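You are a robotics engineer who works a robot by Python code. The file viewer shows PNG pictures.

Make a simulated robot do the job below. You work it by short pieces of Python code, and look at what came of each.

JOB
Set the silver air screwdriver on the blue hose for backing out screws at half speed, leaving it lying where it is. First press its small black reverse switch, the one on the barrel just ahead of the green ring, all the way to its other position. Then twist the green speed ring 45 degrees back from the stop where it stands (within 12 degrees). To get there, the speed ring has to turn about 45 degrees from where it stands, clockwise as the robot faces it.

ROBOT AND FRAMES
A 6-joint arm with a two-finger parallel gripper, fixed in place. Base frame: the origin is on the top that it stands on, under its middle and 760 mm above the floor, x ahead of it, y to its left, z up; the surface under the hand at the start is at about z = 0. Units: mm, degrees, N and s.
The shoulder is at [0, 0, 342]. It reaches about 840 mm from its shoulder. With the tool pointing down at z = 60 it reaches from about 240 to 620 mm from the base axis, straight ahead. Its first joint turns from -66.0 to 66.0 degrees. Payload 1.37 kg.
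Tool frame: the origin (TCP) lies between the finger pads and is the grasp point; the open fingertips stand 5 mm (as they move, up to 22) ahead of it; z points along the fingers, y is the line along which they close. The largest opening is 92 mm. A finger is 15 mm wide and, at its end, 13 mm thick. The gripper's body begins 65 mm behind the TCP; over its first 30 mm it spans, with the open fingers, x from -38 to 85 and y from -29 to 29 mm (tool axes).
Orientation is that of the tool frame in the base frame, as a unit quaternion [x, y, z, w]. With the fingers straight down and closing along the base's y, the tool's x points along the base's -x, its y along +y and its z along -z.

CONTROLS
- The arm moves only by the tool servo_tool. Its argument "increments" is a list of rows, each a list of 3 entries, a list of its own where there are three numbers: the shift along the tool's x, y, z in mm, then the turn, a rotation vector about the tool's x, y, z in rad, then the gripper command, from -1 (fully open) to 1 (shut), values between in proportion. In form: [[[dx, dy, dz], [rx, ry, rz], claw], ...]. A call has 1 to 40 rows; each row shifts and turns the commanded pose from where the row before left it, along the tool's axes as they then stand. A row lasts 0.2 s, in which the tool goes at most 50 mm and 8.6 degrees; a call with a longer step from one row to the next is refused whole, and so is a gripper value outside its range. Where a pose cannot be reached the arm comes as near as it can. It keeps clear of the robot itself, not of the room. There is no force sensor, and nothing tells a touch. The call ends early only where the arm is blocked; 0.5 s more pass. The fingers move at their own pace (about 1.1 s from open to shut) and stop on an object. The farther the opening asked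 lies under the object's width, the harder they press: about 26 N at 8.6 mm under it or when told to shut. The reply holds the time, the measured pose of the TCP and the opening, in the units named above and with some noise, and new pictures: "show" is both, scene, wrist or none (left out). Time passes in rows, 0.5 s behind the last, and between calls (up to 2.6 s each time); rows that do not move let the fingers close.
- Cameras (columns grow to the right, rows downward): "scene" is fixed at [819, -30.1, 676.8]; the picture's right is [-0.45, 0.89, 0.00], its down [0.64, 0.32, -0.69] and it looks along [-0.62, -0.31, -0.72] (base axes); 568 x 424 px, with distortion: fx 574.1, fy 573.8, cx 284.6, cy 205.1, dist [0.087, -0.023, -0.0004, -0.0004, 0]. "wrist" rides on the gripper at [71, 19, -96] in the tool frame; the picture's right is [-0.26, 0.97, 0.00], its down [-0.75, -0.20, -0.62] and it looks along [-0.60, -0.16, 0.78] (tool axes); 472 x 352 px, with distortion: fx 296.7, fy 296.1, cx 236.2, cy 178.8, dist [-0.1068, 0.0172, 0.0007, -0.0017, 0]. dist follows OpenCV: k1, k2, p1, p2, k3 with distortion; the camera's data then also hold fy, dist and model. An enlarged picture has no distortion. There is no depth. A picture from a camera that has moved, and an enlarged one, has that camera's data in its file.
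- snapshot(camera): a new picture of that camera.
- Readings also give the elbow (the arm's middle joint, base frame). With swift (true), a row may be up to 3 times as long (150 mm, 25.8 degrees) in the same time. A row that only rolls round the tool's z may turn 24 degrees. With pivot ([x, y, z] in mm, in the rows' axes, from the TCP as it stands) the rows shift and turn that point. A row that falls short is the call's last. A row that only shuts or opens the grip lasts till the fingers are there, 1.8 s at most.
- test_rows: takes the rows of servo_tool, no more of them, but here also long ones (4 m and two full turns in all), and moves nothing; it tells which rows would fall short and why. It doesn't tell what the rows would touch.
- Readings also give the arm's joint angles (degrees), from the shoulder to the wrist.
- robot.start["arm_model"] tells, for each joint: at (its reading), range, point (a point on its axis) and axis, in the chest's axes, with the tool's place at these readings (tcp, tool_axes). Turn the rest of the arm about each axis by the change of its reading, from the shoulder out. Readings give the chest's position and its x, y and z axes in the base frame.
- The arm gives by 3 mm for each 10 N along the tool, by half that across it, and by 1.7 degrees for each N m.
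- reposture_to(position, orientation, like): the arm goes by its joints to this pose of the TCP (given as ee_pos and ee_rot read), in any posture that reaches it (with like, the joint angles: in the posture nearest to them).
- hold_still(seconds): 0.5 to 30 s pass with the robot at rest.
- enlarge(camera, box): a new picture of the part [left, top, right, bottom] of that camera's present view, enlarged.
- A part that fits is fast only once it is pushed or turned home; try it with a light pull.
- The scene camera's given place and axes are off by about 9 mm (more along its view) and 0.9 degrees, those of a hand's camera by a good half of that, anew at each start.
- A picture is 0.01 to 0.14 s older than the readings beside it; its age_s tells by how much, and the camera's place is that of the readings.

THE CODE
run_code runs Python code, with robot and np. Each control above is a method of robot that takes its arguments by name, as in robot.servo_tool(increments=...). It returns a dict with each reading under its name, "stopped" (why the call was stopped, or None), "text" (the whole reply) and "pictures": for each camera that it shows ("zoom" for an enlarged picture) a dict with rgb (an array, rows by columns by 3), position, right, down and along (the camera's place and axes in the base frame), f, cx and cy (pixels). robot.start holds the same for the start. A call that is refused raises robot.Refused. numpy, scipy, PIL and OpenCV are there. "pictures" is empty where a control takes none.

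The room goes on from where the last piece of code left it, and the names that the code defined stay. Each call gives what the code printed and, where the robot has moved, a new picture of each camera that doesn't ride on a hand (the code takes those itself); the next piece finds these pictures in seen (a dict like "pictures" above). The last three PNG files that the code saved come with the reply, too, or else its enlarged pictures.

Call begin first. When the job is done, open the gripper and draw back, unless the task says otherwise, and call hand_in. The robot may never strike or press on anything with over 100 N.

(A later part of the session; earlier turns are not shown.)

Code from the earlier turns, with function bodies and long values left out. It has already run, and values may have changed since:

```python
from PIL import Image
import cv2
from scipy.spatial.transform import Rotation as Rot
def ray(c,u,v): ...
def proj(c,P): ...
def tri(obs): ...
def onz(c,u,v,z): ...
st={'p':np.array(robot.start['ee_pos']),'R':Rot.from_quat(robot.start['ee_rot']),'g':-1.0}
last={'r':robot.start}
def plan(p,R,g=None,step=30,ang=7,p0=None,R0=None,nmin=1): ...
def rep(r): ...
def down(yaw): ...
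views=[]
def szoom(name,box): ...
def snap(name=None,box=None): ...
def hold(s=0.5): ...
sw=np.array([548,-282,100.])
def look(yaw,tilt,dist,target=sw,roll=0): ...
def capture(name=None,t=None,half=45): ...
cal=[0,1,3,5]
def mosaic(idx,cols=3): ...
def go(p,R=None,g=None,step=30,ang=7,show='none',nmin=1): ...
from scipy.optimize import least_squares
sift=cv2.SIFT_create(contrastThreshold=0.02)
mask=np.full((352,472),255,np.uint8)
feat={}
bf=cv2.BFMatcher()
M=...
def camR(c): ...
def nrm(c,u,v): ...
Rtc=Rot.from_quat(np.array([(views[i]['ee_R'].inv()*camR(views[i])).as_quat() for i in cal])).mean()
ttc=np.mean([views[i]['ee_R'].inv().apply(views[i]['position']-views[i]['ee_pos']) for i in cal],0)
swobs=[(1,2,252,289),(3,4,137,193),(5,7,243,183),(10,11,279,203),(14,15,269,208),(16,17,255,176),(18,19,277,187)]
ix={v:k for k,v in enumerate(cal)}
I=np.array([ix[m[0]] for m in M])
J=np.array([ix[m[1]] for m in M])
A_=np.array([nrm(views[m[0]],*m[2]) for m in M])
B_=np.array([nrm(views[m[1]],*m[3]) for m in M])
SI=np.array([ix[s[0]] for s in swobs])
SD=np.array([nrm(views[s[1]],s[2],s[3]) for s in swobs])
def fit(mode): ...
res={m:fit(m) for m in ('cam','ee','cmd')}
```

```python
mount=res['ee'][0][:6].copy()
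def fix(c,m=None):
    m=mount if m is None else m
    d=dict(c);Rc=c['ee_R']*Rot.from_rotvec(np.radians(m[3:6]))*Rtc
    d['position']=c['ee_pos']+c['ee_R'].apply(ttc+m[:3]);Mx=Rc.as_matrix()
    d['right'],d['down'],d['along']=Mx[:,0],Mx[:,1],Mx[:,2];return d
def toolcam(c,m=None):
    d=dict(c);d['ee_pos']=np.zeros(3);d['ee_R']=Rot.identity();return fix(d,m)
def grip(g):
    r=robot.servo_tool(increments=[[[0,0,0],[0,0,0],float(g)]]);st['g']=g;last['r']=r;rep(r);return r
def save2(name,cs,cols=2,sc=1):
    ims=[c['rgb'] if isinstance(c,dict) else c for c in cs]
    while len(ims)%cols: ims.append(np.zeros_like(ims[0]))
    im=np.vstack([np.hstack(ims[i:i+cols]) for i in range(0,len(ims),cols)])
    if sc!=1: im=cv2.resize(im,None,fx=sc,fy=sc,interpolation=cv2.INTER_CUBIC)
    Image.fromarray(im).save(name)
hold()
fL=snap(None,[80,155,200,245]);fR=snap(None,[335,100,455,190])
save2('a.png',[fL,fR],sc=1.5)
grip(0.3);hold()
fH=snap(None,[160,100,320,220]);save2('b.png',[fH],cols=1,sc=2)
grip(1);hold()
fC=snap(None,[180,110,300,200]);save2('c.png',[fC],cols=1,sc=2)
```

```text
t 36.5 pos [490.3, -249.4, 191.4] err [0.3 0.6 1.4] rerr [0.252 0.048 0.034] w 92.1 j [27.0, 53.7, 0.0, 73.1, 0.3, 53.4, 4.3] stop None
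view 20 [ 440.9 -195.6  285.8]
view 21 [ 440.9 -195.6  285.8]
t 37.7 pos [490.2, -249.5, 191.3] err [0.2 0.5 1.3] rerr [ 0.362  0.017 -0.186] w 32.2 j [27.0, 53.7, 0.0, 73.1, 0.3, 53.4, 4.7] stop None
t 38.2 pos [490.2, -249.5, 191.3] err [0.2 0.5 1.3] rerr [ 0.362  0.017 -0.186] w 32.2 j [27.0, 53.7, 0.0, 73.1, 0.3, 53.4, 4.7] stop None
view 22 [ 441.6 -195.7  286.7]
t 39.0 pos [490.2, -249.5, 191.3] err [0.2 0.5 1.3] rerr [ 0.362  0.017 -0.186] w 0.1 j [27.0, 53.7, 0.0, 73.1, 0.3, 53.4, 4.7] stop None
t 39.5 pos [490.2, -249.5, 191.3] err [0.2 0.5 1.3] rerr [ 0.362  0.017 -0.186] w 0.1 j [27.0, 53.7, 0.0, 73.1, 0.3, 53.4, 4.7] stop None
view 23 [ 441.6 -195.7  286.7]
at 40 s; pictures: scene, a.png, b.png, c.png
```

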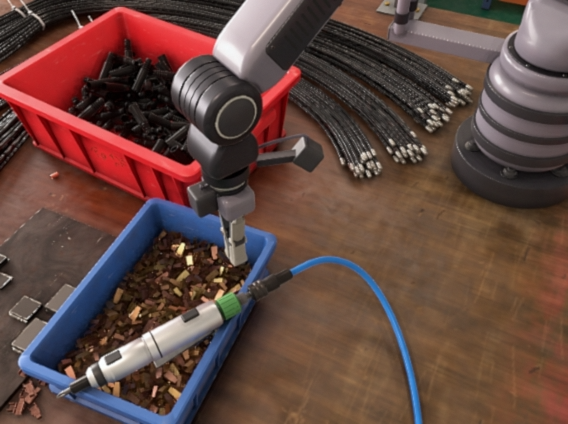

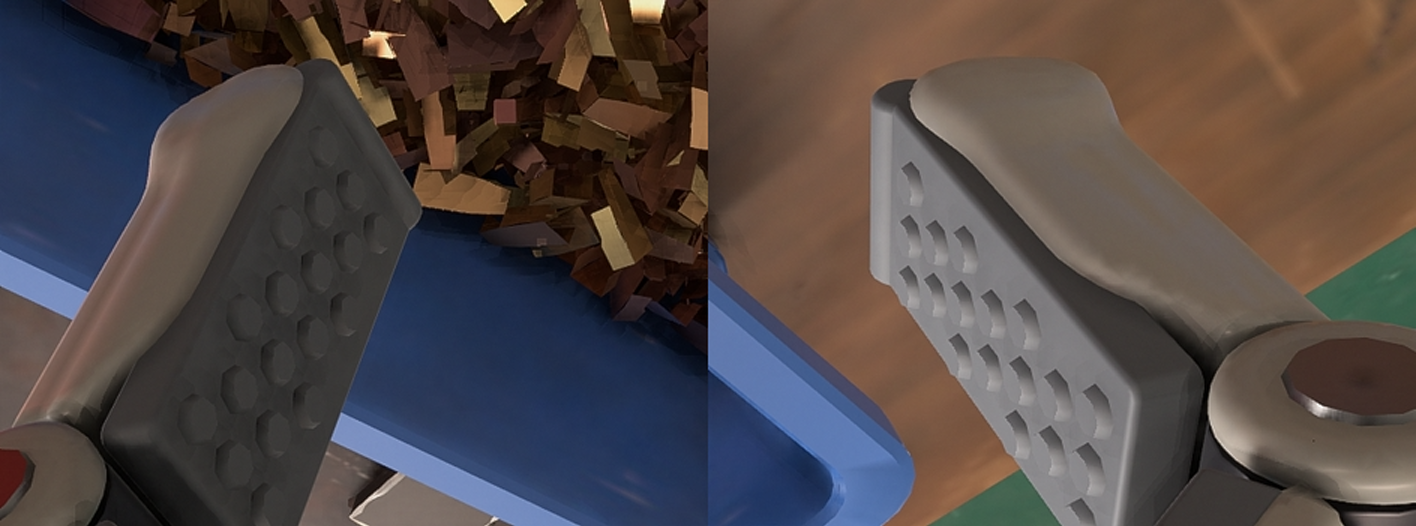

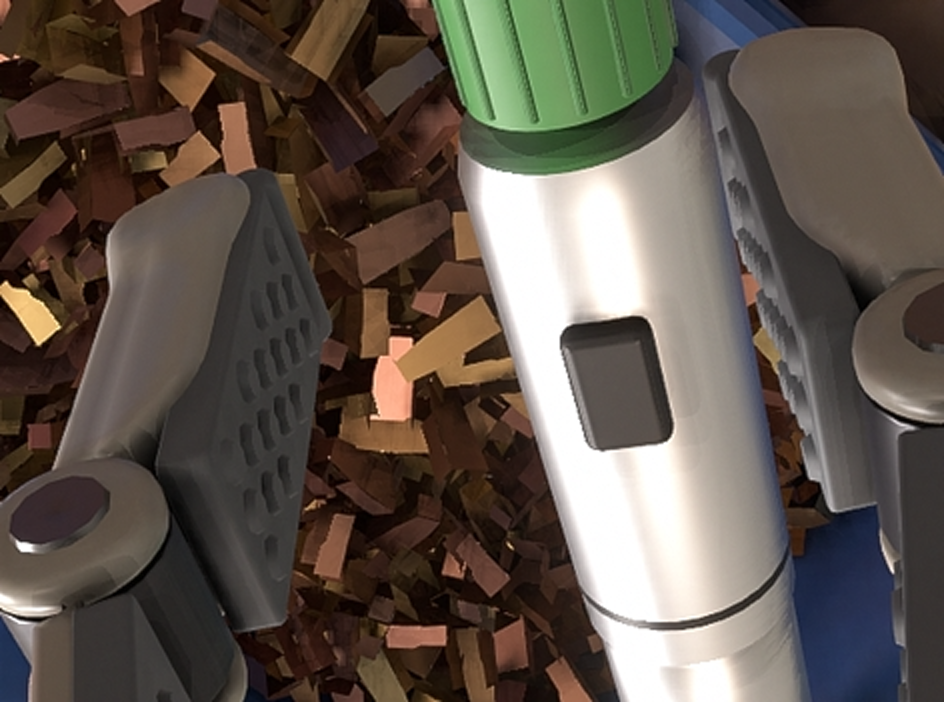

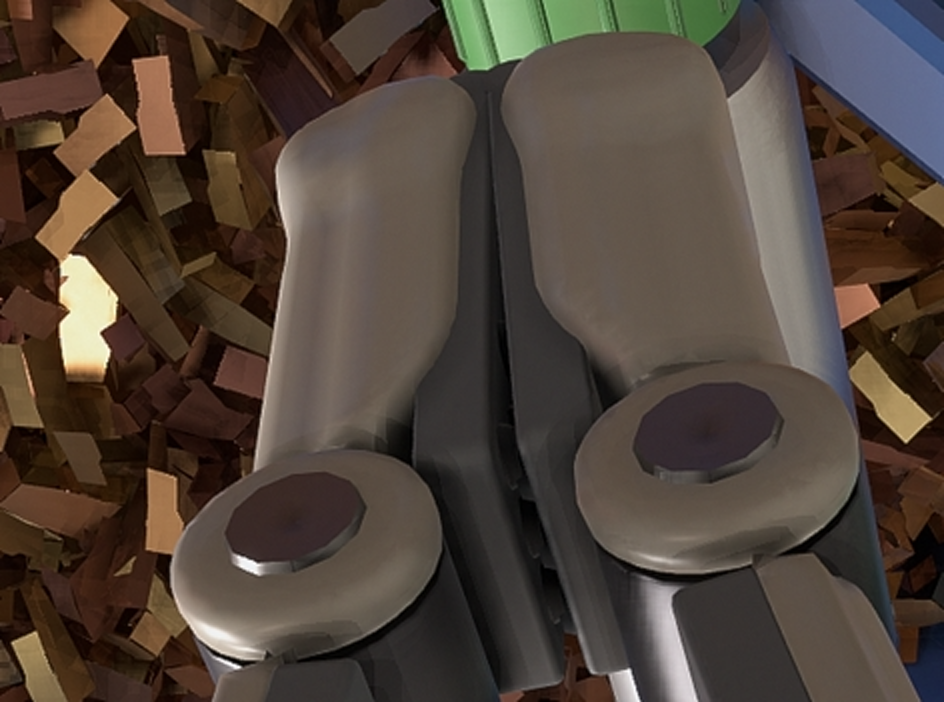

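```python
def ony(c,u,v,y):
    o,w=ray(c,u,v);return o+w*(y-o[1])/w[1]
def onx(c,u,v,x):
    o,w=ray(c,u,v);return o+w*(x-o[0])/w[0]
for m in (mount,res['cam'][0][:6],np.zeros(6)):
    print('mount',m)
    for nm,c,u,v,y,x in [('Lnear',fL,330/1.5,62/1.5,-46,7.5),('Lfar',fL,421/1.5,218/1.5,-46,-7.5),('Rnear',fR,166/1.5,93/1.5,46,7.5),('Rfar',fR,164/1.5,277/1.5,46,-7.5),('HLn',fH,135,86,-16.1,7.5),('HLf',fH,166,165,-16.1,-7.5),('HRn',fH,352.5,33,16.1,7.5),('C',fC,244.5,36,0,7.5)]:
        t=toolcam(c,m);print(nm,ony(t,u,v,y),onx(t,u,v,x))
```

```text
mount [-5.906 -5.771 -0.8   -0.273 -0.362  0.492]
Lnear [  7.081 -46.      1.991] [  7.5   -45.57    1.281]
Lfar [ -7.984 -46.      1.28 ] [ -7.5   -45.606   0.634]
Rnear [ 7.651 46.    -0.314] [ 7.5   46.086 -0.061]
Rfar [-7.78 46.    0.14] [-7.5   45.875 -0.23 ]
HLn [  7.087 -16.1    17.698] [  7.5   -15.889  16.887]
HLf [ -7.914 -16.1    17.684] [ -7.5   -15.932  17.038]
HRn [ 22.587  16.1   -13.302] [ 7.5   17.017 16.078]
C [ 4.232  0.    23.722] [ 7.5    0.725 17.289]
mount [-4.94  -5.568 -2.482 -0.239 -0.34   0.577]
Lnear [  8.117 -46.      0.392] [  7.5   -46.635   1.437]
Lfar [ -6.937 -46.     -0.35 ] [ -7.5   -46.461   0.402]
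Rnear [ 8.715 46.    -2.134] [ 7.5   46.683 -0.108]
Rfar [-6.74  46.    -1.606] [-7.5   46.337 -0.602]
HLn [  8.046 -16.1    16.209] [  7.5  -16.38  17.28]
HLf [ -6.926 -16.1    16.116] [ -7.5   -16.334  17.012]
HRn [ 25.136  16.1   -17.996] [ 7.5   17.126 16.379]
C [ 5.081 -0.    22.418] [ 7.5    0.544 17.651]
mount [0. 0. 0. 0. 0. 0.]
Lnear [  7.443 -46.     12.455] [  7.5   -45.942  12.359]
Lfar [ -9.274 -46.     12.019] [ -7.5   -44.559   9.647]
Rnear [ 24.545  46.    -16.199] [ 7.5   55.79  12.823]
Rfar [ 12.106  46.    -16.063] [-7.5   54.885 10.32 ]
HLn [  2.342 -16.1    40.742] [  7.5   -13.444  30.524]
HLf [-15.93  -16.1    41.432] [ -7.5   -12.671  28.173]
HRn [ 123.449   16.1   -199.095] [ 7.5   23.147 30.409]
C [-14.63    0.     75.522] [ 7.5    4.98  31.381]
at 40 s; pictures: none, as the robot has not moved
```

```python
pcs,Rcs=res['ee'][1]
def ba(i,base=None):
    k=ix[i if base is None else base];d=dict(views[i]);Mx=Rcs[k].as_matrix()
    d['position']=pcs[k];d['right'],d['down'],d['along']=Mx[:,0],Mx[:,1],Mx[:,2];return d
sw=res['ee'][0][6:9].copy()
def gmask(im):
    f=im.astype(float);return (f[...,1]>1.25*f[...,0])&(f[...,1]>1.25*f[...,2])&(f[...,1]>25)
obs=[];crops=[]
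g0=np.array([509,-259,97.])
for i in cal:
    c=ba(i);u,v=proj(c,g0)[0]
    m=gmask(c['rgb']);nl,lab,stt,cen=cv2.connectedComponentsWithStats(m.astype(np.uint8))
    k=min([k for k in range(1,nl) if stt[k,4]>100],key=lambda k:np.hypot(*(cen[k]-[u,v])))
    print(i,u,v,cen[k],stt[k]);obs.append((c,*cen[k]))
print(tri(obs))
print('blk2',tri([(ba(0),278,199),(ba(1),288,255),(ba(3),86,157),(ba(5),451,57)]))
print('tip',tri([(ba(0),284,225),(ba(1),294,277),(ba(3),31,169),(ba(8),458,124)]))
Image.fromarray(mosaic([16,18,3,5,8,1])).save('a.png')
```

```text
0 251.5215895300358 84.63737910108837 [254.261  84.171] [237  65  34  38 884]
1 257.61987075014923 126.61853748777445 [261.591 125.837] [ 239  100   43   51 1470]
3 276.25406749000064 88.8202131191179 [279.335  90.049] [ 254   66   49   48 1756]
5 219.40813922218635 82.49440865865556 [214.048  76.831] [ 193   52   43   50 1759]
8 181.2663307844351 176.10481672114398 [176.147 170.671] [ 158  150   38   41 1245]
10 187.7012193096818 170.84873545880973 [186.108 164.399] [169 149  38  33 964]
12 191.06605059174083 144.26293190172095 [195.12  137.086] [ 169  115   47   46 1250]
14 224.1649894267135 137.95381195504783 [230.552 135.359] [ 204  107   46   50 1103]
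16 269.54738530846305 121.38721829886288 [271.14  122.343] [ 249   96   50   49 1559]
18 295.1342128875523 153.13630840775346 [297.582 152.024] [ 278  134   38   37 1066]
(array([ 510.124, -255.767,   94.784]), [1.91, 1.93, 1.25, 2.0, 1.97, 1.9, 1.84, 1.88, 2.25, 1.65])
blk2 (array([ 625.757, -332.405,  103.66 ]), [0.36, 0.66, 0.57, 0.56])
tip (array([ 680.868, -366.659,   87.676]), [0.76, 0.8, 0.66, 0.87])
at 40 s; pictures: a.png
```

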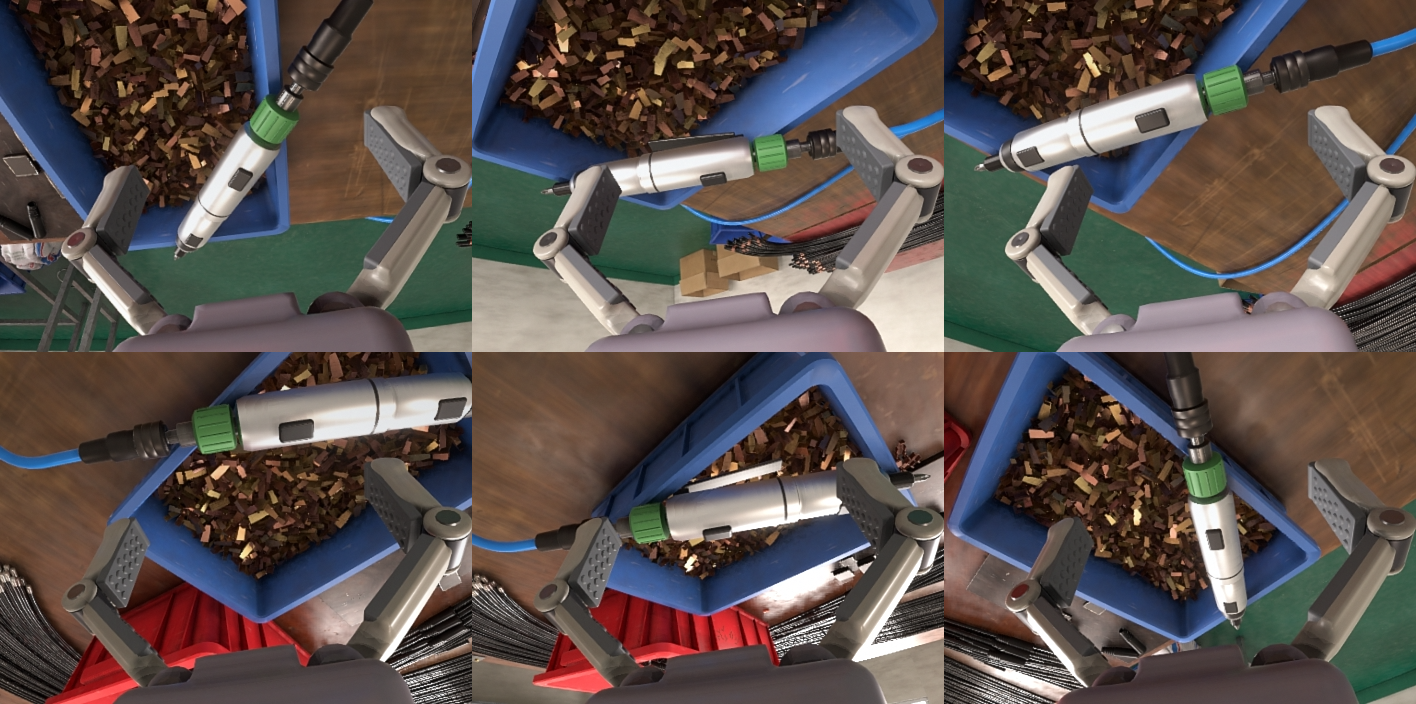

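```python
C=np.array([510.1,-255.8,94.8]);a=np.array([680.87,-366.66,87.68])-C;a/=np.linalg.norm(a)
n=np.cross([0,0,1],a);n/=np.linalg.norm(n);up=np.cross(a,n)
rows_=[]
for i in cal:
    c=ba(i);im=cv2.resize(c['rgb'],None,fx=4,fy=4,interpolation=cv2.INTER_CUBIC)
    m=gmask(im);u,v=proj(c,C)[0]*4+1.5
    nl,lab,stt,cen=cv2.connectedComponentsWithStats(m.astype(np.uint8))
    k=min([k for k in range(1,nl) if stt[k,4]>1600],key=lambda k:np.hypot(*(cen[k]-[u,v])))
    cs=max(cv2.findContours((lab==k).astype(np.uint8),cv2.RETR_EXTERNAL,cv2.CHAIN_APPROX_NONE)[0],key=len)[:,0]
    L=[]
    for q in cs:
        o,w=ray(c,*((q-1.5)/4));nn=np.cross(w,a);nn/=np.linalg.norm(nn)
        d=(o-C)@nn;s=np.linalg.lstsq(np.stack([a,-w],1),o-C,rcond=None)[0][0]
        L.append((d,s,nn@n,nn@up))
    L=np.array(L)
    for sg in (1,-1):
        S=L[(sg*L[:,0]>8)&(L[:,1]>-7)&(L[:,1]<4)]
        if len(S): q=np.median(S,0);rows_.append([sg*q[2],sg*q[3],1,sg*q[0]])
    print(i,L[:,1].min(),L[:,1].max(),np.array(rows_[-2:])[:,3])
rows_=np.array(rows_)
s=least_squares(lambda x:rows_[:,:3]@x-rows_[:,3],[0,0,13],loss='soft_l1',f_scale=0.2);print(s.x,s.fun)
C=C+n*s.x[0]+up*s.x[1];rr=s.x[2];print(C)
def circ(s,r,N=48):
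    t=np.linspace(0,2*np.pi,N+1);return C+a*s+r*(np.outer(np.cos(t),n)+np.outer(np.sin(t),up))
def draw(c,polys,col=(255,255,0)):
    im=c['rgb'].copy()
    for P in polys:
        cv2.polylines(im,[np.round(proj(c,P)*16).astype(np.int32)],False,col,1,cv2.LINE_AA,4)
    return im
pol=[circ(-9,rr),circ(7,rr),circ(15,16.5)]
save2('a.png',[draw(ba(2,1),pol),draw(ba(4,3),pol),draw(ba(6,5),pol),draw(ba(11,10),pol)],sc=1.4)
```

```text
0 -14.418494585333962 19.929874247103204 [13.896 12.442]
1 -16.246592413511497 23.117927395850188 [14.104 12.527]
3 -14.407128554117905 14.590270719043506 [13.628 12.202]
5 -15.026469805457662 10.537570163361101 [13.896 12.99 ]
8 -15.820685336194504 11.303134619405844 [12.563 13.919]
10 -14.05562748072968 15.247218476079695 [10.337 14.052]
12 -15.747382963100675 18.57707531959487 [ 8.51  13.442]
14 -24.48187469571689 30.282036867162955 [10.661 12.509]
16 -14.683225751470456 22.012753743687032 [14.333 12.184]
18 -15.237409102409664 13.145483839537937 [13.362 12.644]
[-0.52  -1.201 13.154] [-0.312  0.157 -0.557  0.051  0.418 -0.06  -0.736 -0.027 -0.062 -0.262  1.862 -0.041  4.209 -0.003  2.597  0.272 -0.277 -0.06   1.059 -0.786]
[ 509.782 -256.213   93.6  ]
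at 40 s; pictures: a.png
```

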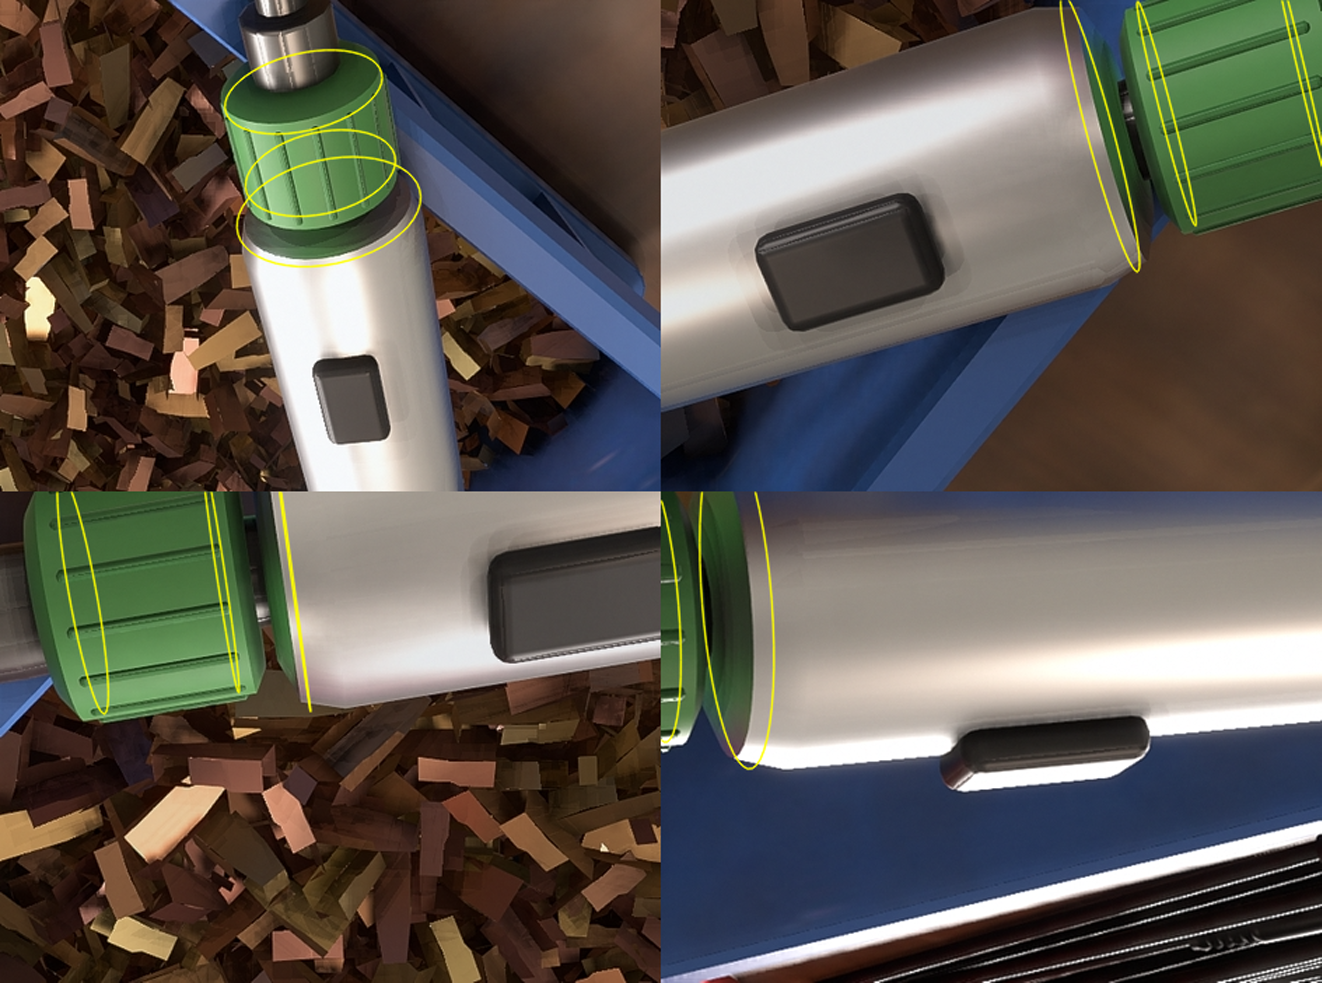

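```python
C=np.array([509.8,-256.2,94.2]);rr=13.7
a=np.array([680.87,-366.66,87.68])-C;a/=np.linalg.norm(a)
n=np.cross([0,0,1],a);n/=np.linalg.norm(n);up=np.cross(a,n)
B=np.stack([a,n,up])
loc=lambda P:(np.array(P)-C)@B.T
def onl(c,u,v,k,val):
    o,w=ray(c,u,v);o=loc(o);w=B@w;return o+w*(val-o[k])/w[k]
print('sw',loc(sw))
c=ba(11,10)
for uv in [(222,198),(340,189)]: print('near',onl(c,*uv,1,3.0))
for uv in [(216,214),(322,204)]: print('far',onl(c,*uv,1,-7.5))
c=ba(19,18)
for uv in [(225,218),(340,200)]: print('far from -n',onl(c,*uv,1,3.0))
c=ba(7,5)
for uv in [(145,190),(338,170),(243,235),(243,137)]: print('top',onl(c,*uv,2,19.1))
for q in [[(ba(1),376,198),(ba(0),350,155),(ba(3),177,212),(ba(16),287,229)],[(ba(5),260,270),(ba(8),230,262),(ba(1),5,173)]]: print(tri(q))
def crop(c,box,sc):
    return cv2.resize(c['rgb'][box[1]:box[3],box[0]:box[2]],None,fx=sc,fy=sc,interpolation=cv2.INTER_CUBIC)
save2('a.png',[crop(views[11],[170,120,400,260],3),crop(views[19],[160,100,390,240],3),crop(views[15],[160,130,390,270],3),crop(views[13],[130,100,360,240],3)])
save2('b.png',[views[9],views[13]])
```

```text
sw [44.453 -2.14  19.651]
near [34.845  3.    19.871]
near [51.912  3.    20.177]
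far [36.876 -7.5   18.753]
far [52.888 -7.5   18.796]
far from -n [52.791  3.    20.122]
far from -n [37.109  3.    20.31 ]
top [35.159 -1.594 19.1  ]
top [54.476 -2.7   19.1  ]
top [44.878 -7.916 19.1  ]
top [45.065  2.149 19.1  ]
(array([ 657.254, -242.283,   75.493]), [2.33, 1.32, 1.19, 1.14])
(array([ 386.104, -451.463,   76.977]), [2.59, 1.8, 1.05])
at 40 s; pictures: a.png, b.png
```

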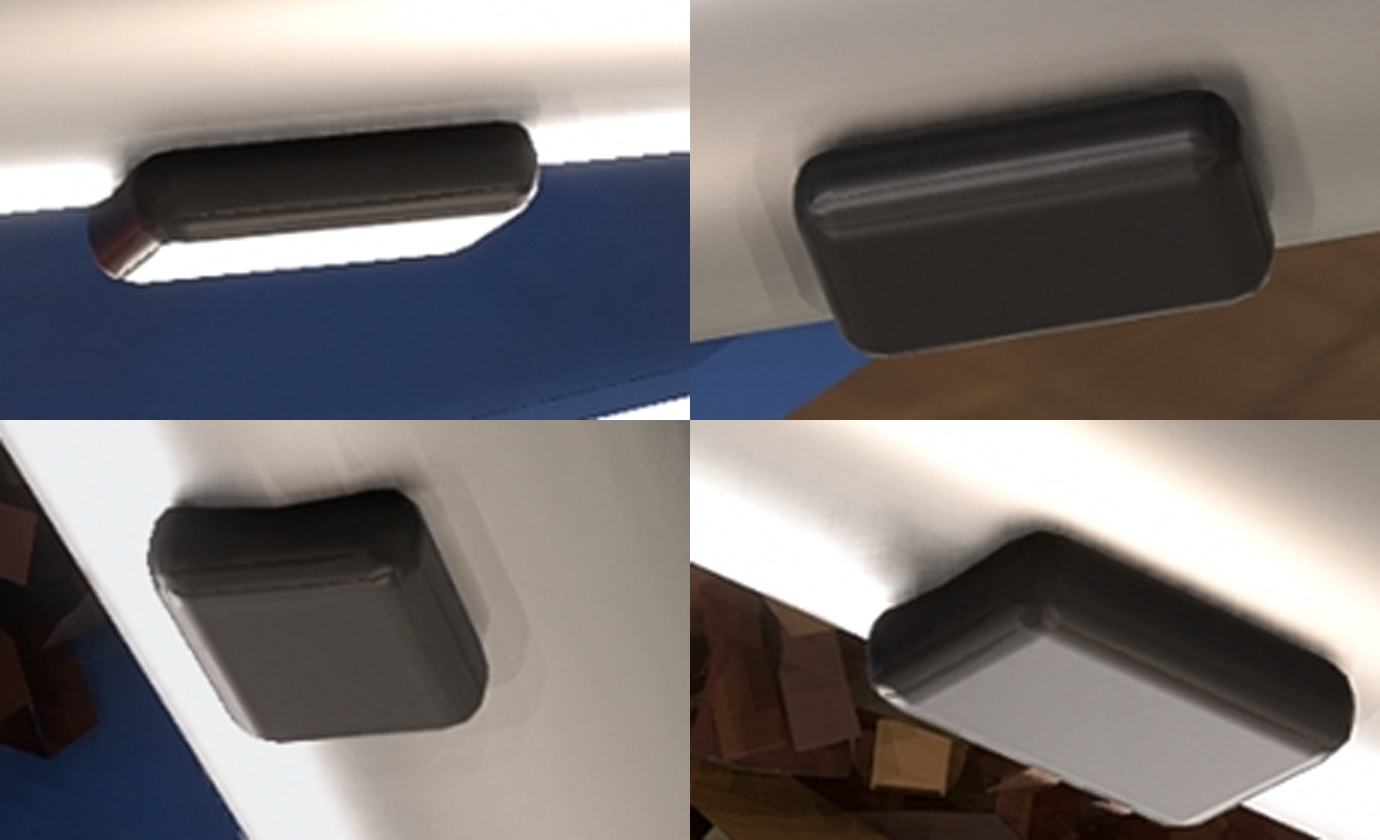

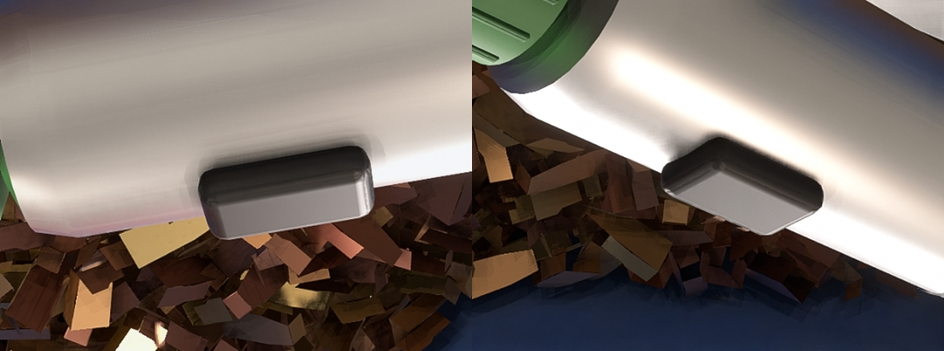

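```python
def rad(phi): # outward radial, phi = turn about +a (clockwise from the robot)
    return Rot.from_rotvec(a*np.radians(phi)).apply(up)
def Rax(phi):
    zt=-rad(phi);xt=-a;return Rot.from_matrix(np.stack([xt,np.cross(zt,xt),zt],1))
print(loc(C+rad(6.5)*19.7))
swp=C+a*44.6+rad(6.5)*19.7;TIP=18.5
Rp=Rax(6.5)
bias=np.zeros(3)
def goc(p,R=None,g=None,step=10,ang=4,corr=1,nmin=1):
    global bias
    r=go(np.array(p)+bias,R,g,step,ang,nmin=nmin)
    for _ in range(corr):
        r=hold();e=np.array(p)-np.array(r['ee_pos'])
        if np.linalg.norm(e)<0.4: break
        bias=bias+np.clip(e,-2.5,2.5);r=go(np.array(p)+bias,R,g)
    print('   off target',np.array(r['ee_pos'])-p,'bias',bias)
    return r
hov=lambda h:swp+rad(6.5)*(TIP+h)
goc(hov(40),Rp,corr=2);hold()
def zoomat(P,half,name=None):
    c=dict(views[0]);c['ee_pos']=np.array(last['r']['ee_pos']);c['ee_R']=Rot.from_quat(last['r']['ee_rot'])
    u,v=proj(fix(c),P)[0]
    return fix(snap(name,[int(max(0,u-half)),int(max(0,v-half*.746)),int(min(472,u+half)),int(min(352,v+half*.746))]))
def swbox(dz=0,ds=0):
    t=np.cross(a,rad(6.5))
    return np.array([swp+rad(6.5)*dz+a*(ds+9.7*i)+t*6*j for i,j in [(1,1),(1,-1),(-1,-1),(-1,1),(1,1)]])
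ref40=zoomat(swp,40);ref40w=zoomat(swp-a*20,90)
sb=[160,290,260,350]
sref=szoom('b.png',sb)
save2('a.png',[draw(ref40,[swbox()]),draw(ref40w,[swbox(),circ(-11,rr),circ(7.5,rr)])],sc=1.4)
```

```text
[ 0.    -2.23  19.573]
t 41.3 pos [542.8, -288.3, 169.7] err [-1.736  0.866 -0.73 ] rerr [ 0.328  0.254 -0.446] w 0.1 j [30.2, 70.0, 0.0, 41.2, 7.2, 70.8, 0.8] stop None
t 41.8 pos [542.9, -288.3, 170.0] err [-1.636  0.866 -0.43 ] rerr [ 0.263  0.035 -0.459] w 0.1 j [30.1, 69.9, 0.0, 41.3, 7.2, 70.6, 0.8] stop None
t 42.4 pos [544.9, -290.5, 170.3] err [-1.271 -0.467 -0.56 ] rerr [ 0.263  0.035 -0.459] w 0.1 j [30.1, 70.6, 0.0, 39.8, 7.1, 71.5, 0.9] stop None
t 42.9 pos [544.7, -290.4, 170.0] err [-1.471 -0.367 -0.86 ] rerr [ 0.263  0.035 -0.459] w 0.1 j [30.1, 70.6, 0.0, 39.8, 7.1, 71.5, 0.9] stop None
t 43.4 pos [546.1, -288.8, 171.1] err [ 0.093 -0.001 -0.191] rerr [ 0.263  0.035 -0.459] w 0.1 j [30.0, 70.4, 0.0, 40.0, 7.1, 71.4, 1.0] stop None
   off target [1.564 0.366 0.67 ] bias [1.471 0.367 0.86 ]
t 43.9 pos [546.1, -288.8, 171.1] err [ 0.093 -0.001 -0.191] rerr [ 0.263  0.035 -0.459] w 0.1 j [30.0, 70.4, 0.0, 40.0, 7.1, 71.4, 1.0] stop None
view 24 [ 493.7 -245.5  272.1]
view 25 [ 493.7 -245.5  272.1]
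at 44 s; pictures: scene, b.png, a.png
```

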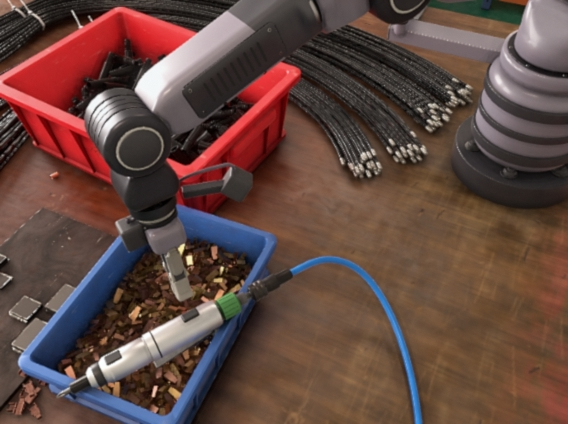

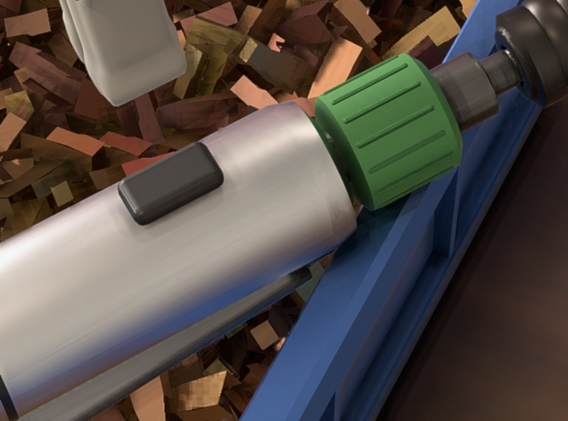

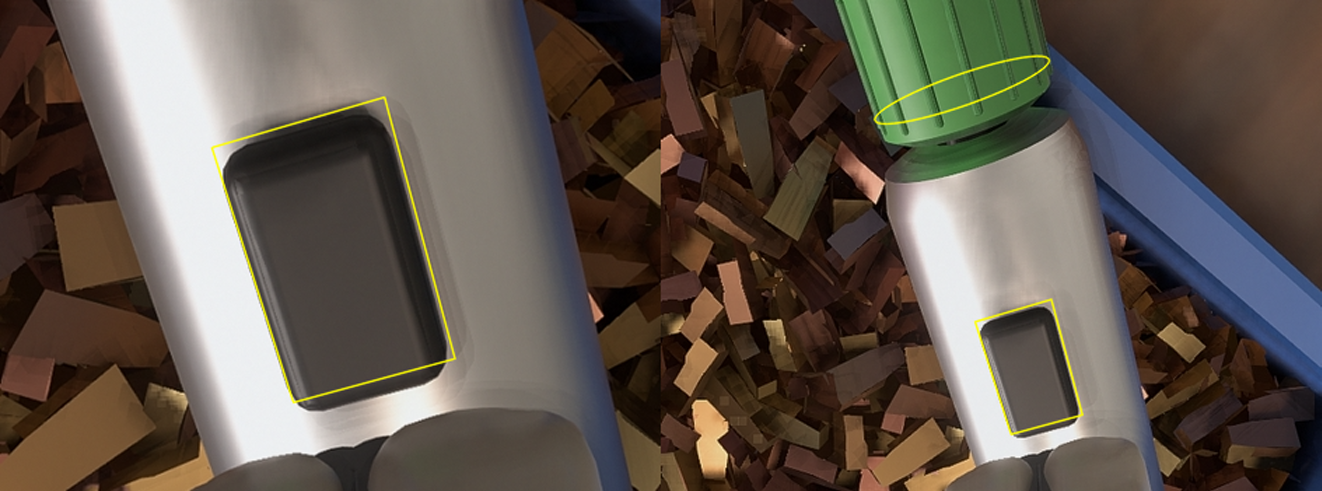

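```python
off=st['p']-hov(40)
def at(h,step=6,nmin=1):
    r=go(hov(h)+off,Rp,step=step,nmin=nmin)
    print('  h meas',(np.array(r['ee_pos'])-hov(0))@rad(6.5),'loc',loc(np.array(r['ee_pos'])-rad(6.5)*TIP))
    return r
at(6);hold()
c=zoomat(swp,40);s=szoom('b.png',[160,290,230,342])
save2('a.png',[draw(c,[swbox()]),c],sc=1.4)
```

```text
t 45.4 pos [545.5, -284.9, 136.9] err [-1.687  0.079 -0.627] rerr [ 0.263  0.035 -0.459] w 0.1 j [29.7, 73.1, 0.0, 41.0, 7.3, 67.8, 0.9] stop None
  h meas 6.1895856955982795 loc [44.17  -2.651 25.755]
t 45.9 pos [545.6, -284.8, 136.9] err [-1.587  0.179 -0.627] rerr [ 0.263  0.035 -0.459] w 0.1 j [29.7, 73.1, 0.0, 41.0, 7.3, 67.8, 0.9] stop None
view 26 [ 494.7 -242.1  237.4]
at 46 s; pictures: scene, b.png, a.png
```

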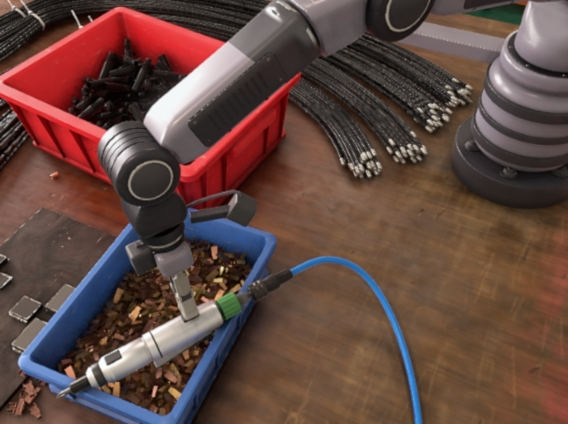

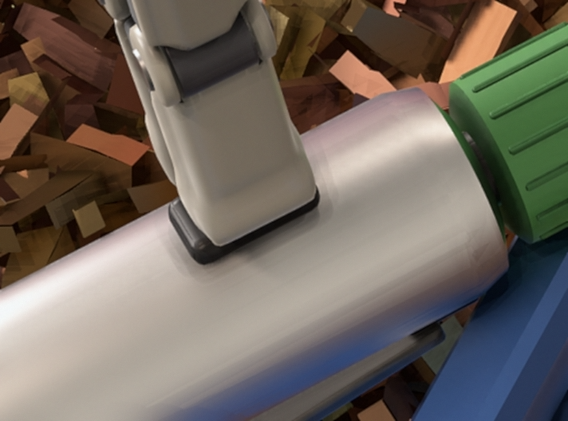

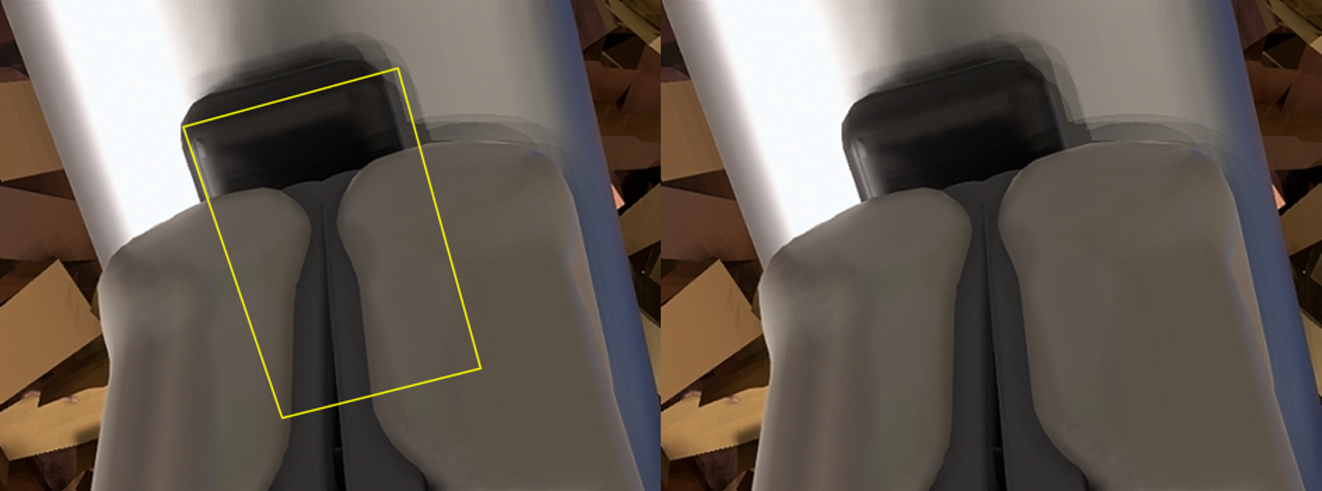

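```python
off=off+a*0.8+n*0.4
wb=[205,85,305,160]
def both():
    c=fix(snap(None,wb));s=robot.enlarge(camera='scene',box=[160,290,230,342])['pictures']['zoom']
    return c['rgb'],cv2.resize(s['rgb'],(472,352))
ws=[];ss=[]
for h in (2,0,-1.5):
    at(h,step=1.5);hold();w_,s_=both();ws.append(w_);ss.append(s_)
save2('a.png',ws+ss,cols=3)
```

```text
t 46.8 pos [547.3, -285.3, 132.9] err [-0.914 -0.672 -0.629] rerr [ 0.328  0.254 -0.446] w 0.1 j [29.6, 73.6, 0.0, 40.7, 7.3, 67.6, 0.9] stop None
  h meas 2.199822431991585 loc [46.026 -2.011 21.812]
t 47.3 pos [547.4, -285.4, 133.3] err [-0.814 -0.772 -0.229] rerr [ 0.296  0.144 -0.453] w 0.1 j [29.6, 73.6, 0.0, 40.7, 7.3, 67.6, 0.9] stop None
view 27 [ 495.2 -240.8  233.5]
t 47.8 pos [547.6, -284.0, 132.3] err [-0.684  0.403  0.757] rerr [ 0.296  0.144 -0.453] w 0.1 j [29.5, 73.9, 0.0, 40.2, 7.3, 67.7, 1.0] stop None
  h meas 1.4475228569588134 loc [45.592 -0.756 21.198]
t 48.3 pos [547.6, -284.0, 132.3] err [-0.684  0.403  0.757] rerr [ 0.296  0.144 -0.453] w 0.1 j [29.5, 73.9, 0.0, 40.2, 7.3, 67.7, 1.0] stop None
view 28 [ 496.8 -241.1  232.1]
t 48.6 pos [547.6, -284.1, 132.3] err [-0.736  0.134  2.247] rerr [ 0.296  0.144 -0.453] w 0.1 j [29.5, 73.9, 0.0, 40.2, 7.3, 67.8, 1.0] stop None
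  h meas 1.458757727297149 loc [45.646 -0.84  21.2  ]
t 49.1 pos [547.6, -284.2, 132.2] err [-0.736  0.034  2.147] rerr [ 0.296  0.144 -0.453] w 0.1 j [29.5, 73.9, 0.0, 40.1, 7.3, 67.8, 1.0] stop None
view 29 [ 496.8 -241.3  232.1]
at 49 s; pictures: scene, a.png
```

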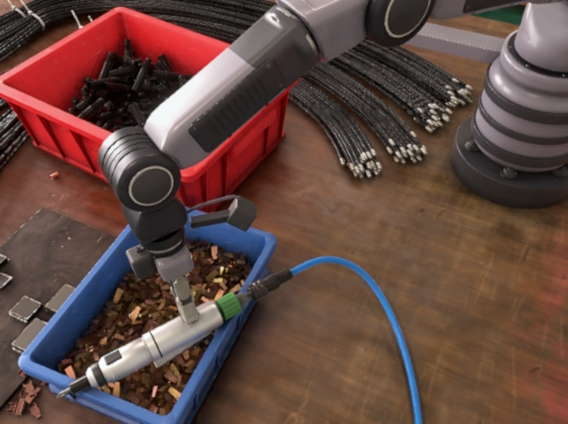

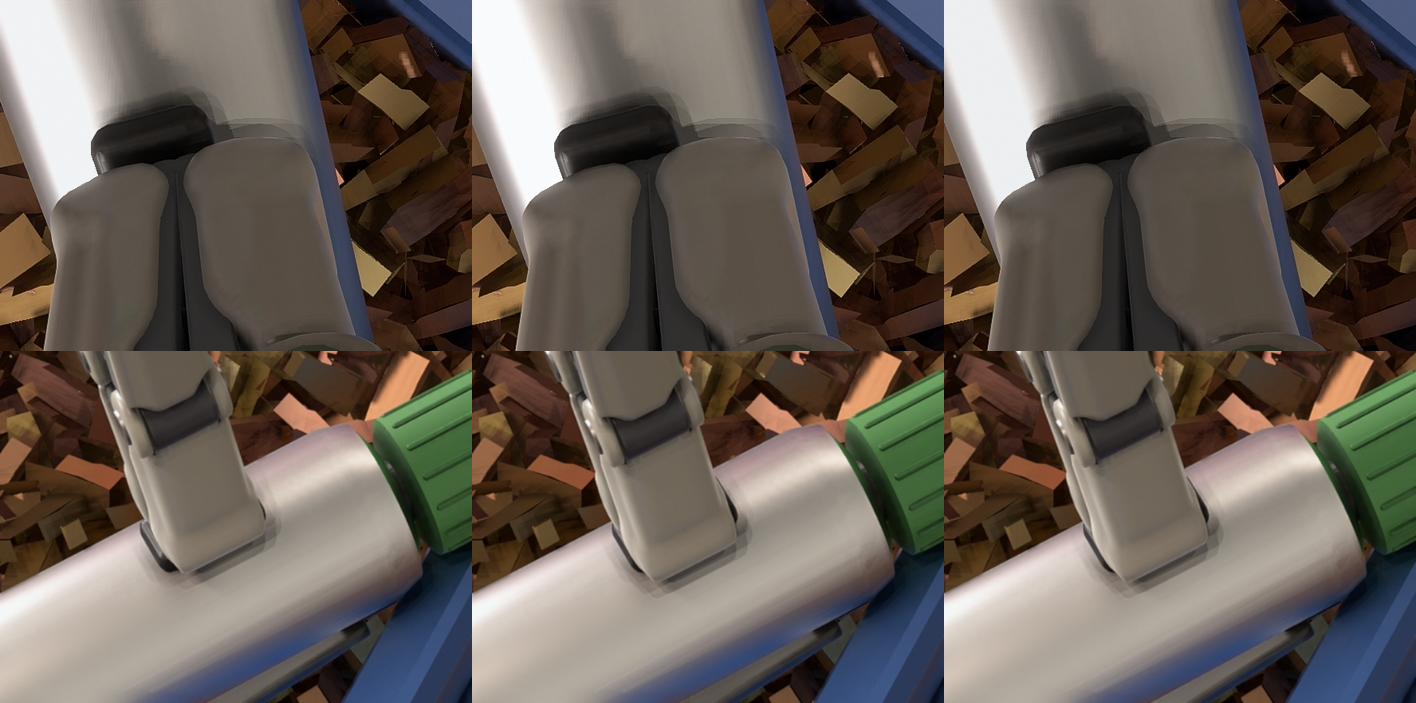

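```python
ws=[];ss=[]
for h in (-3,-4.5):
    at(h,step=1.5);hold();w_,s_=both();ws.append(w_);ss.append(s_)
at(12,step=4);hold();w_,s_=both();ws.append(w_);ss.append(s_)
save2('a.png',ws+ss,cols=3)
```

```text
t 49.7 pos [547.9, -284.3, 132.1] err [-0.488 -0.234  3.537] rerr [ 0.121 -0.043 -0.466] w 0.1 j [29.5, 73.8, 0.0, 40.4, 7.3, 67.5, 1.0] stop None
  h meas 1.2722063884927117 loc [46.013 -0.845 21.012]
t 50.2 pos [547.9, -284.2, 132.1] err [-0.488 -0.134  3.537] rerr [ 0.121 -0.043 -0.466] w 0.1 j [29.5, 73.8, 0.0, 40.4, 7.3, 67.4, 1.0] stop None
view 30 [ 495.5 -241.5  232.3]
t 50.6 pos [548.8, -284.2, 133.7] err [ 0.36  -0.303  6.626] rerr [ 0.263  0.028 -0.35 ] w 0.1 j [29.5, 74.1, 0.0, 39.7, 7.3, 67.8, 1.0] stop None
  h meas 2.8186467760545884 loc [46.663 -0.273 22.633]
t 51.1 pos [548.8, -284.3, 133.7] err [ 0.36  -0.403  6.626] rerr [ 0.231 -0.075 -0.466] w 0.1 j [29.5, 74.1, 0.0, 39.7, 7.3, 67.8, 1.0] stop None
view 31 [ 497.  -241.9  230.9]
t 52.4 pos [546.3, -284.3, 143.4] err [-1.567  1.451 -0.059] rerr [ 0.186  0.177 -0.453] w 0.1 j [29.7, 73.0, 0.0, 40.0, 7.3, 68.9, 1.0] stop None
  h meas 12.54932969689862 loc [44.308 -1.713 32.263]
t 52.9 pos [547.9, -285.8, 141.3] err [ 0.033 -0.049 -2.159] rerr [ 0.186  0.177 -0.453] w 0.1 j [29.7, 73.1, 0.0, 39.9, 7.3, 68.9, 1.0] stop None
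view 32 [ 496.1 -242.3  242.6]
at 53 s; pictures: scene, a.png
```

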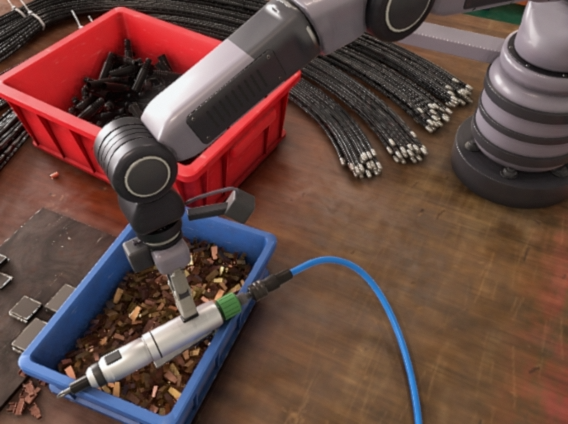

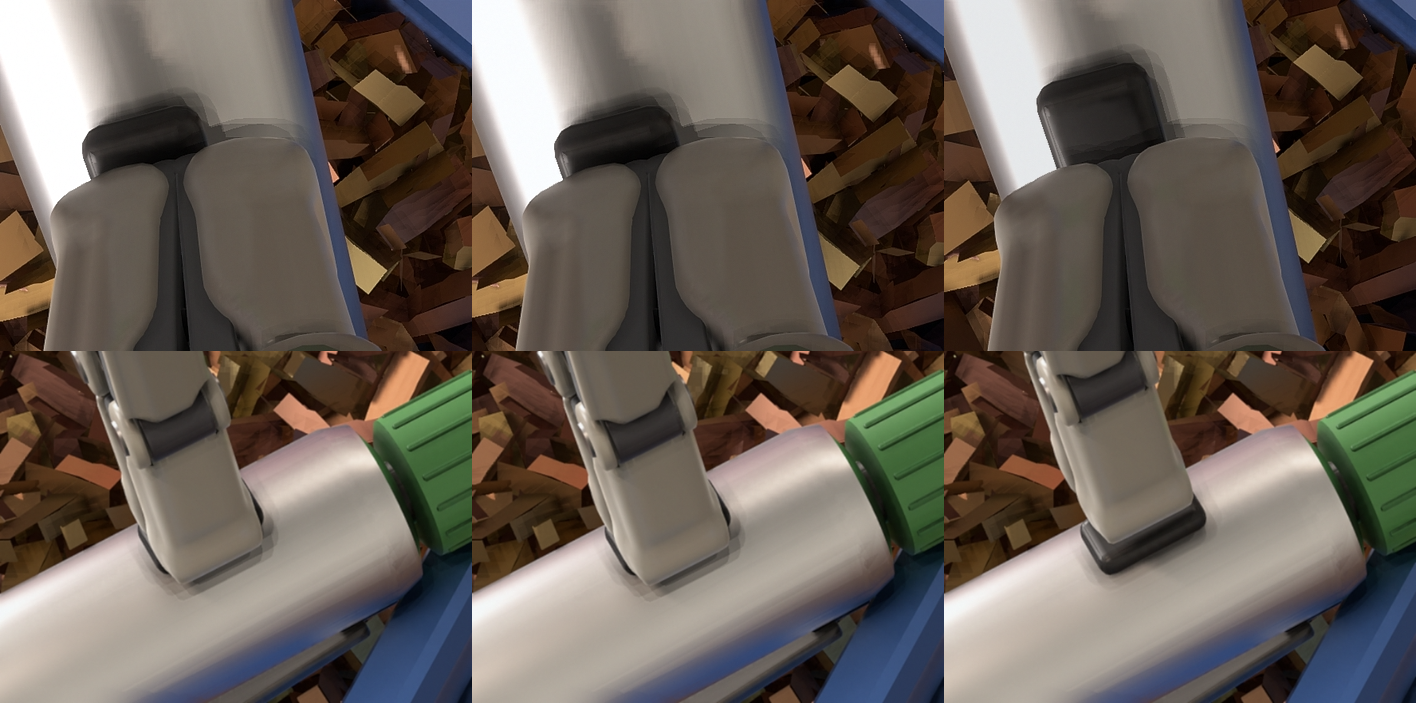

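```python
at(40);hold()
s1=szoom(None or 'tmp.png',sb)
c1=zoomat(swp,40)
def cr(im,box,sc): return cv2.resize(im[box[1]:box[3],box[0]:box[2]],None,fx=sc,fy=sc,interpolation=cv2.INTER_CUBIC)
save2('a.png',[cr(s_,[120,130,280,250],3) for s_ in ss],cols=3)
d=np.clip(128+3*(s1['rgb'].astype(int)-sref['rgb'].astype(int)),0,255).astype(np.uint8)
save2('b.png',[cr(x,[100,120,250,240],3) for x in (sref['rgb'],s1['rgb'],d)],cols=3)
save2('c.png',[ref40,c1],sc=1.4)
```

```text
t 54.3 pos [545.9, -289.3, 170.8] err [-0.996 -0.403 -0.465] rerr [ 0.186  0.177 -0.453] w 0.1 j [30.0, 70.7, 0.0, 39.3, 7.1, 71.9, 1.1] stop None
  h meas 40.33487610802625 loc [45.806 -6.13  59.725]
t 54.8 pos [546.0, -289.2, 170.7] err [-0.896 -0.303 -0.565] rerr [ 0.186  0.177 -0.453] w 0.1 j [30.0, 70.7, 0.0, 39.3, 7.1, 71.8, 1.1] stop None
view 33 [ 494.3 -245.5  271.2]
at 55 s; pictures: scene, a.png, b.png, c.png
```

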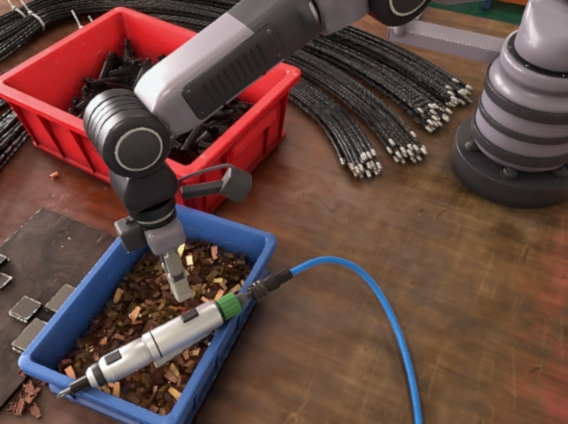

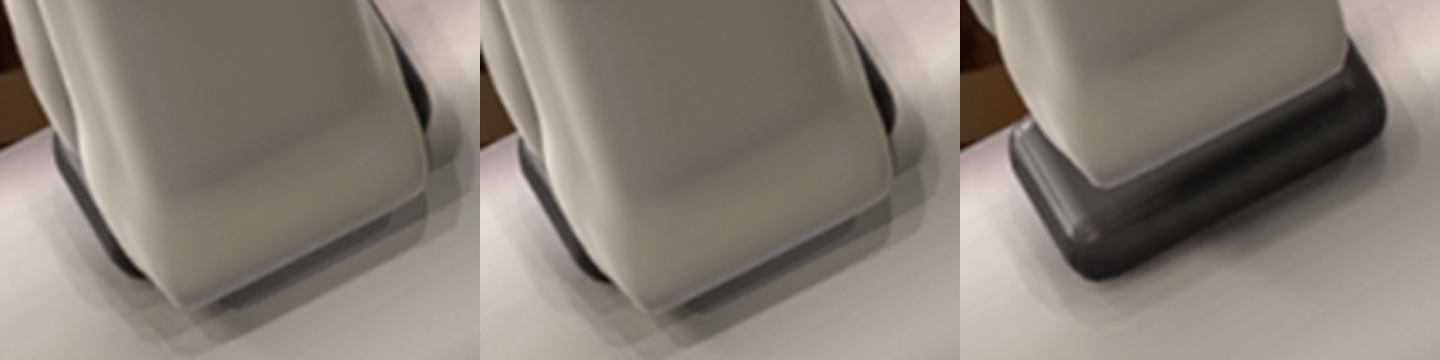

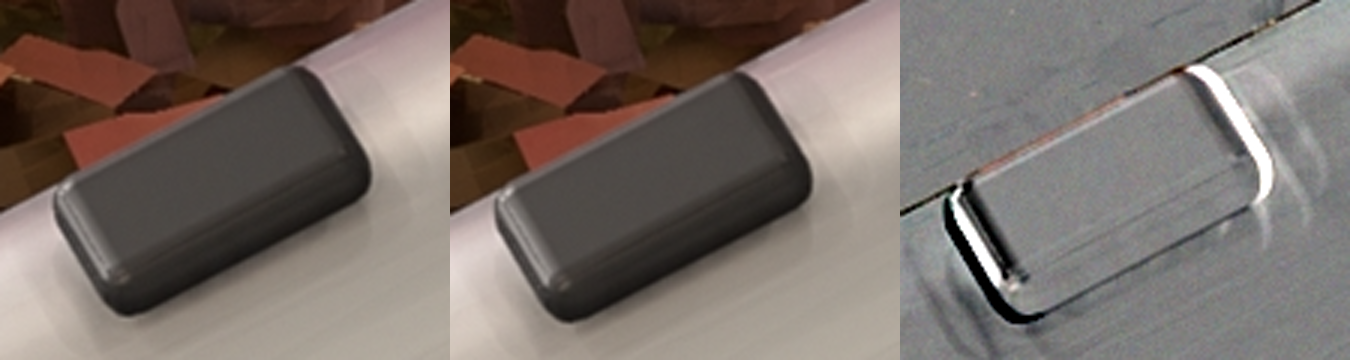

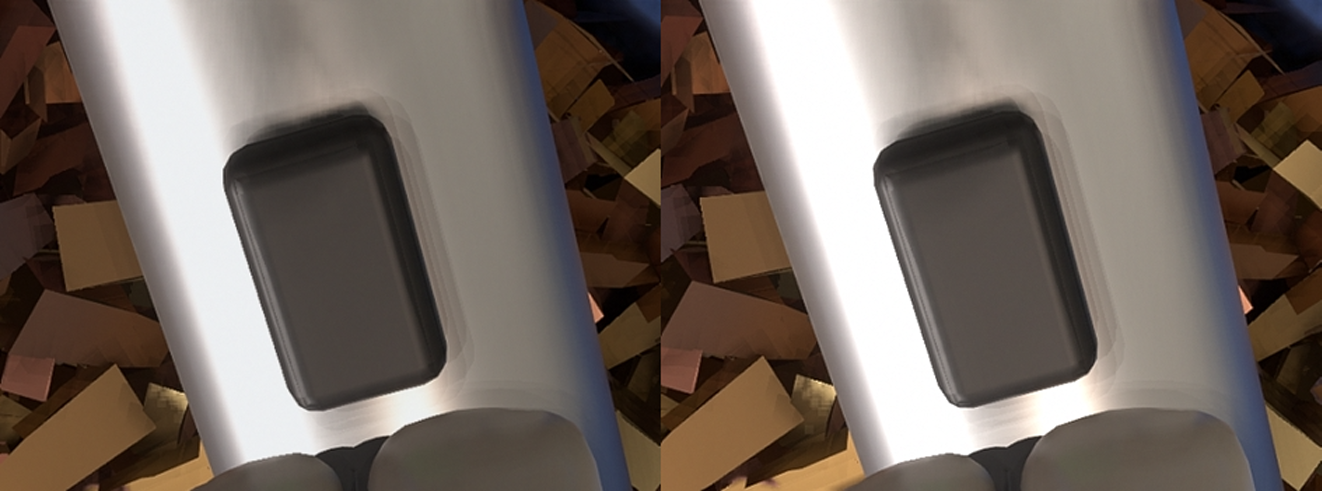

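```python
save2('a.png',[s1['rgb'],d],cols=2,sc=1.2)
def shift(A,Bm,box):
    x0,y0,x1,y1=box
    g=lambda im:cv2.cvtColor(im,cv2.COLOR_RGB2GRAY).astype(np.float32)
    T=g(A)[y0:y1,x0:x1];r=cv2.matchTemplate(g(Bm),T,cv2.TM_CCOEFF_NORMED)
    _,mx,_,(x,y)=cv2.minMaxLoc(r)
    fx=lambda l,c,rr_:0.5*(l-rr_)/(l-2*c+rr_)
    return round(x+fx(*r[y,x-1:x+2])-x0,2),round(y+fx(*r[y-1:y+2,x])-y0,2),round(mx,3)
print('ring',shift(sref['rgb'],s1['rgb'],(310,60,460,200)),'switch',shift(sref['rgb'],s1['rgb'],(115,150,228,228)),'barrel end',shift(sref['rgb'],s1['rgb'],(290,100,360,240)),'chips',shift(sref['rgb'],s1['rgb'],(200,5,340,70)))
print('px per mm along a',proj(sref,swp+a)-proj(sref,swp))
```

```text
ring (np.float32(-0.2), np.float32(0.6), 0.992) switch (np.float32(-2.96), np.float32(1.99), 0.989) barrel end (np.float32(0.11), np.float32(0.63), 0.998) chips (np.float32(-0.03), np.float32(0.02), 0.989)
px per mm along a [[-4.582  2.287]]
at 55 s; pictures: a.png
```

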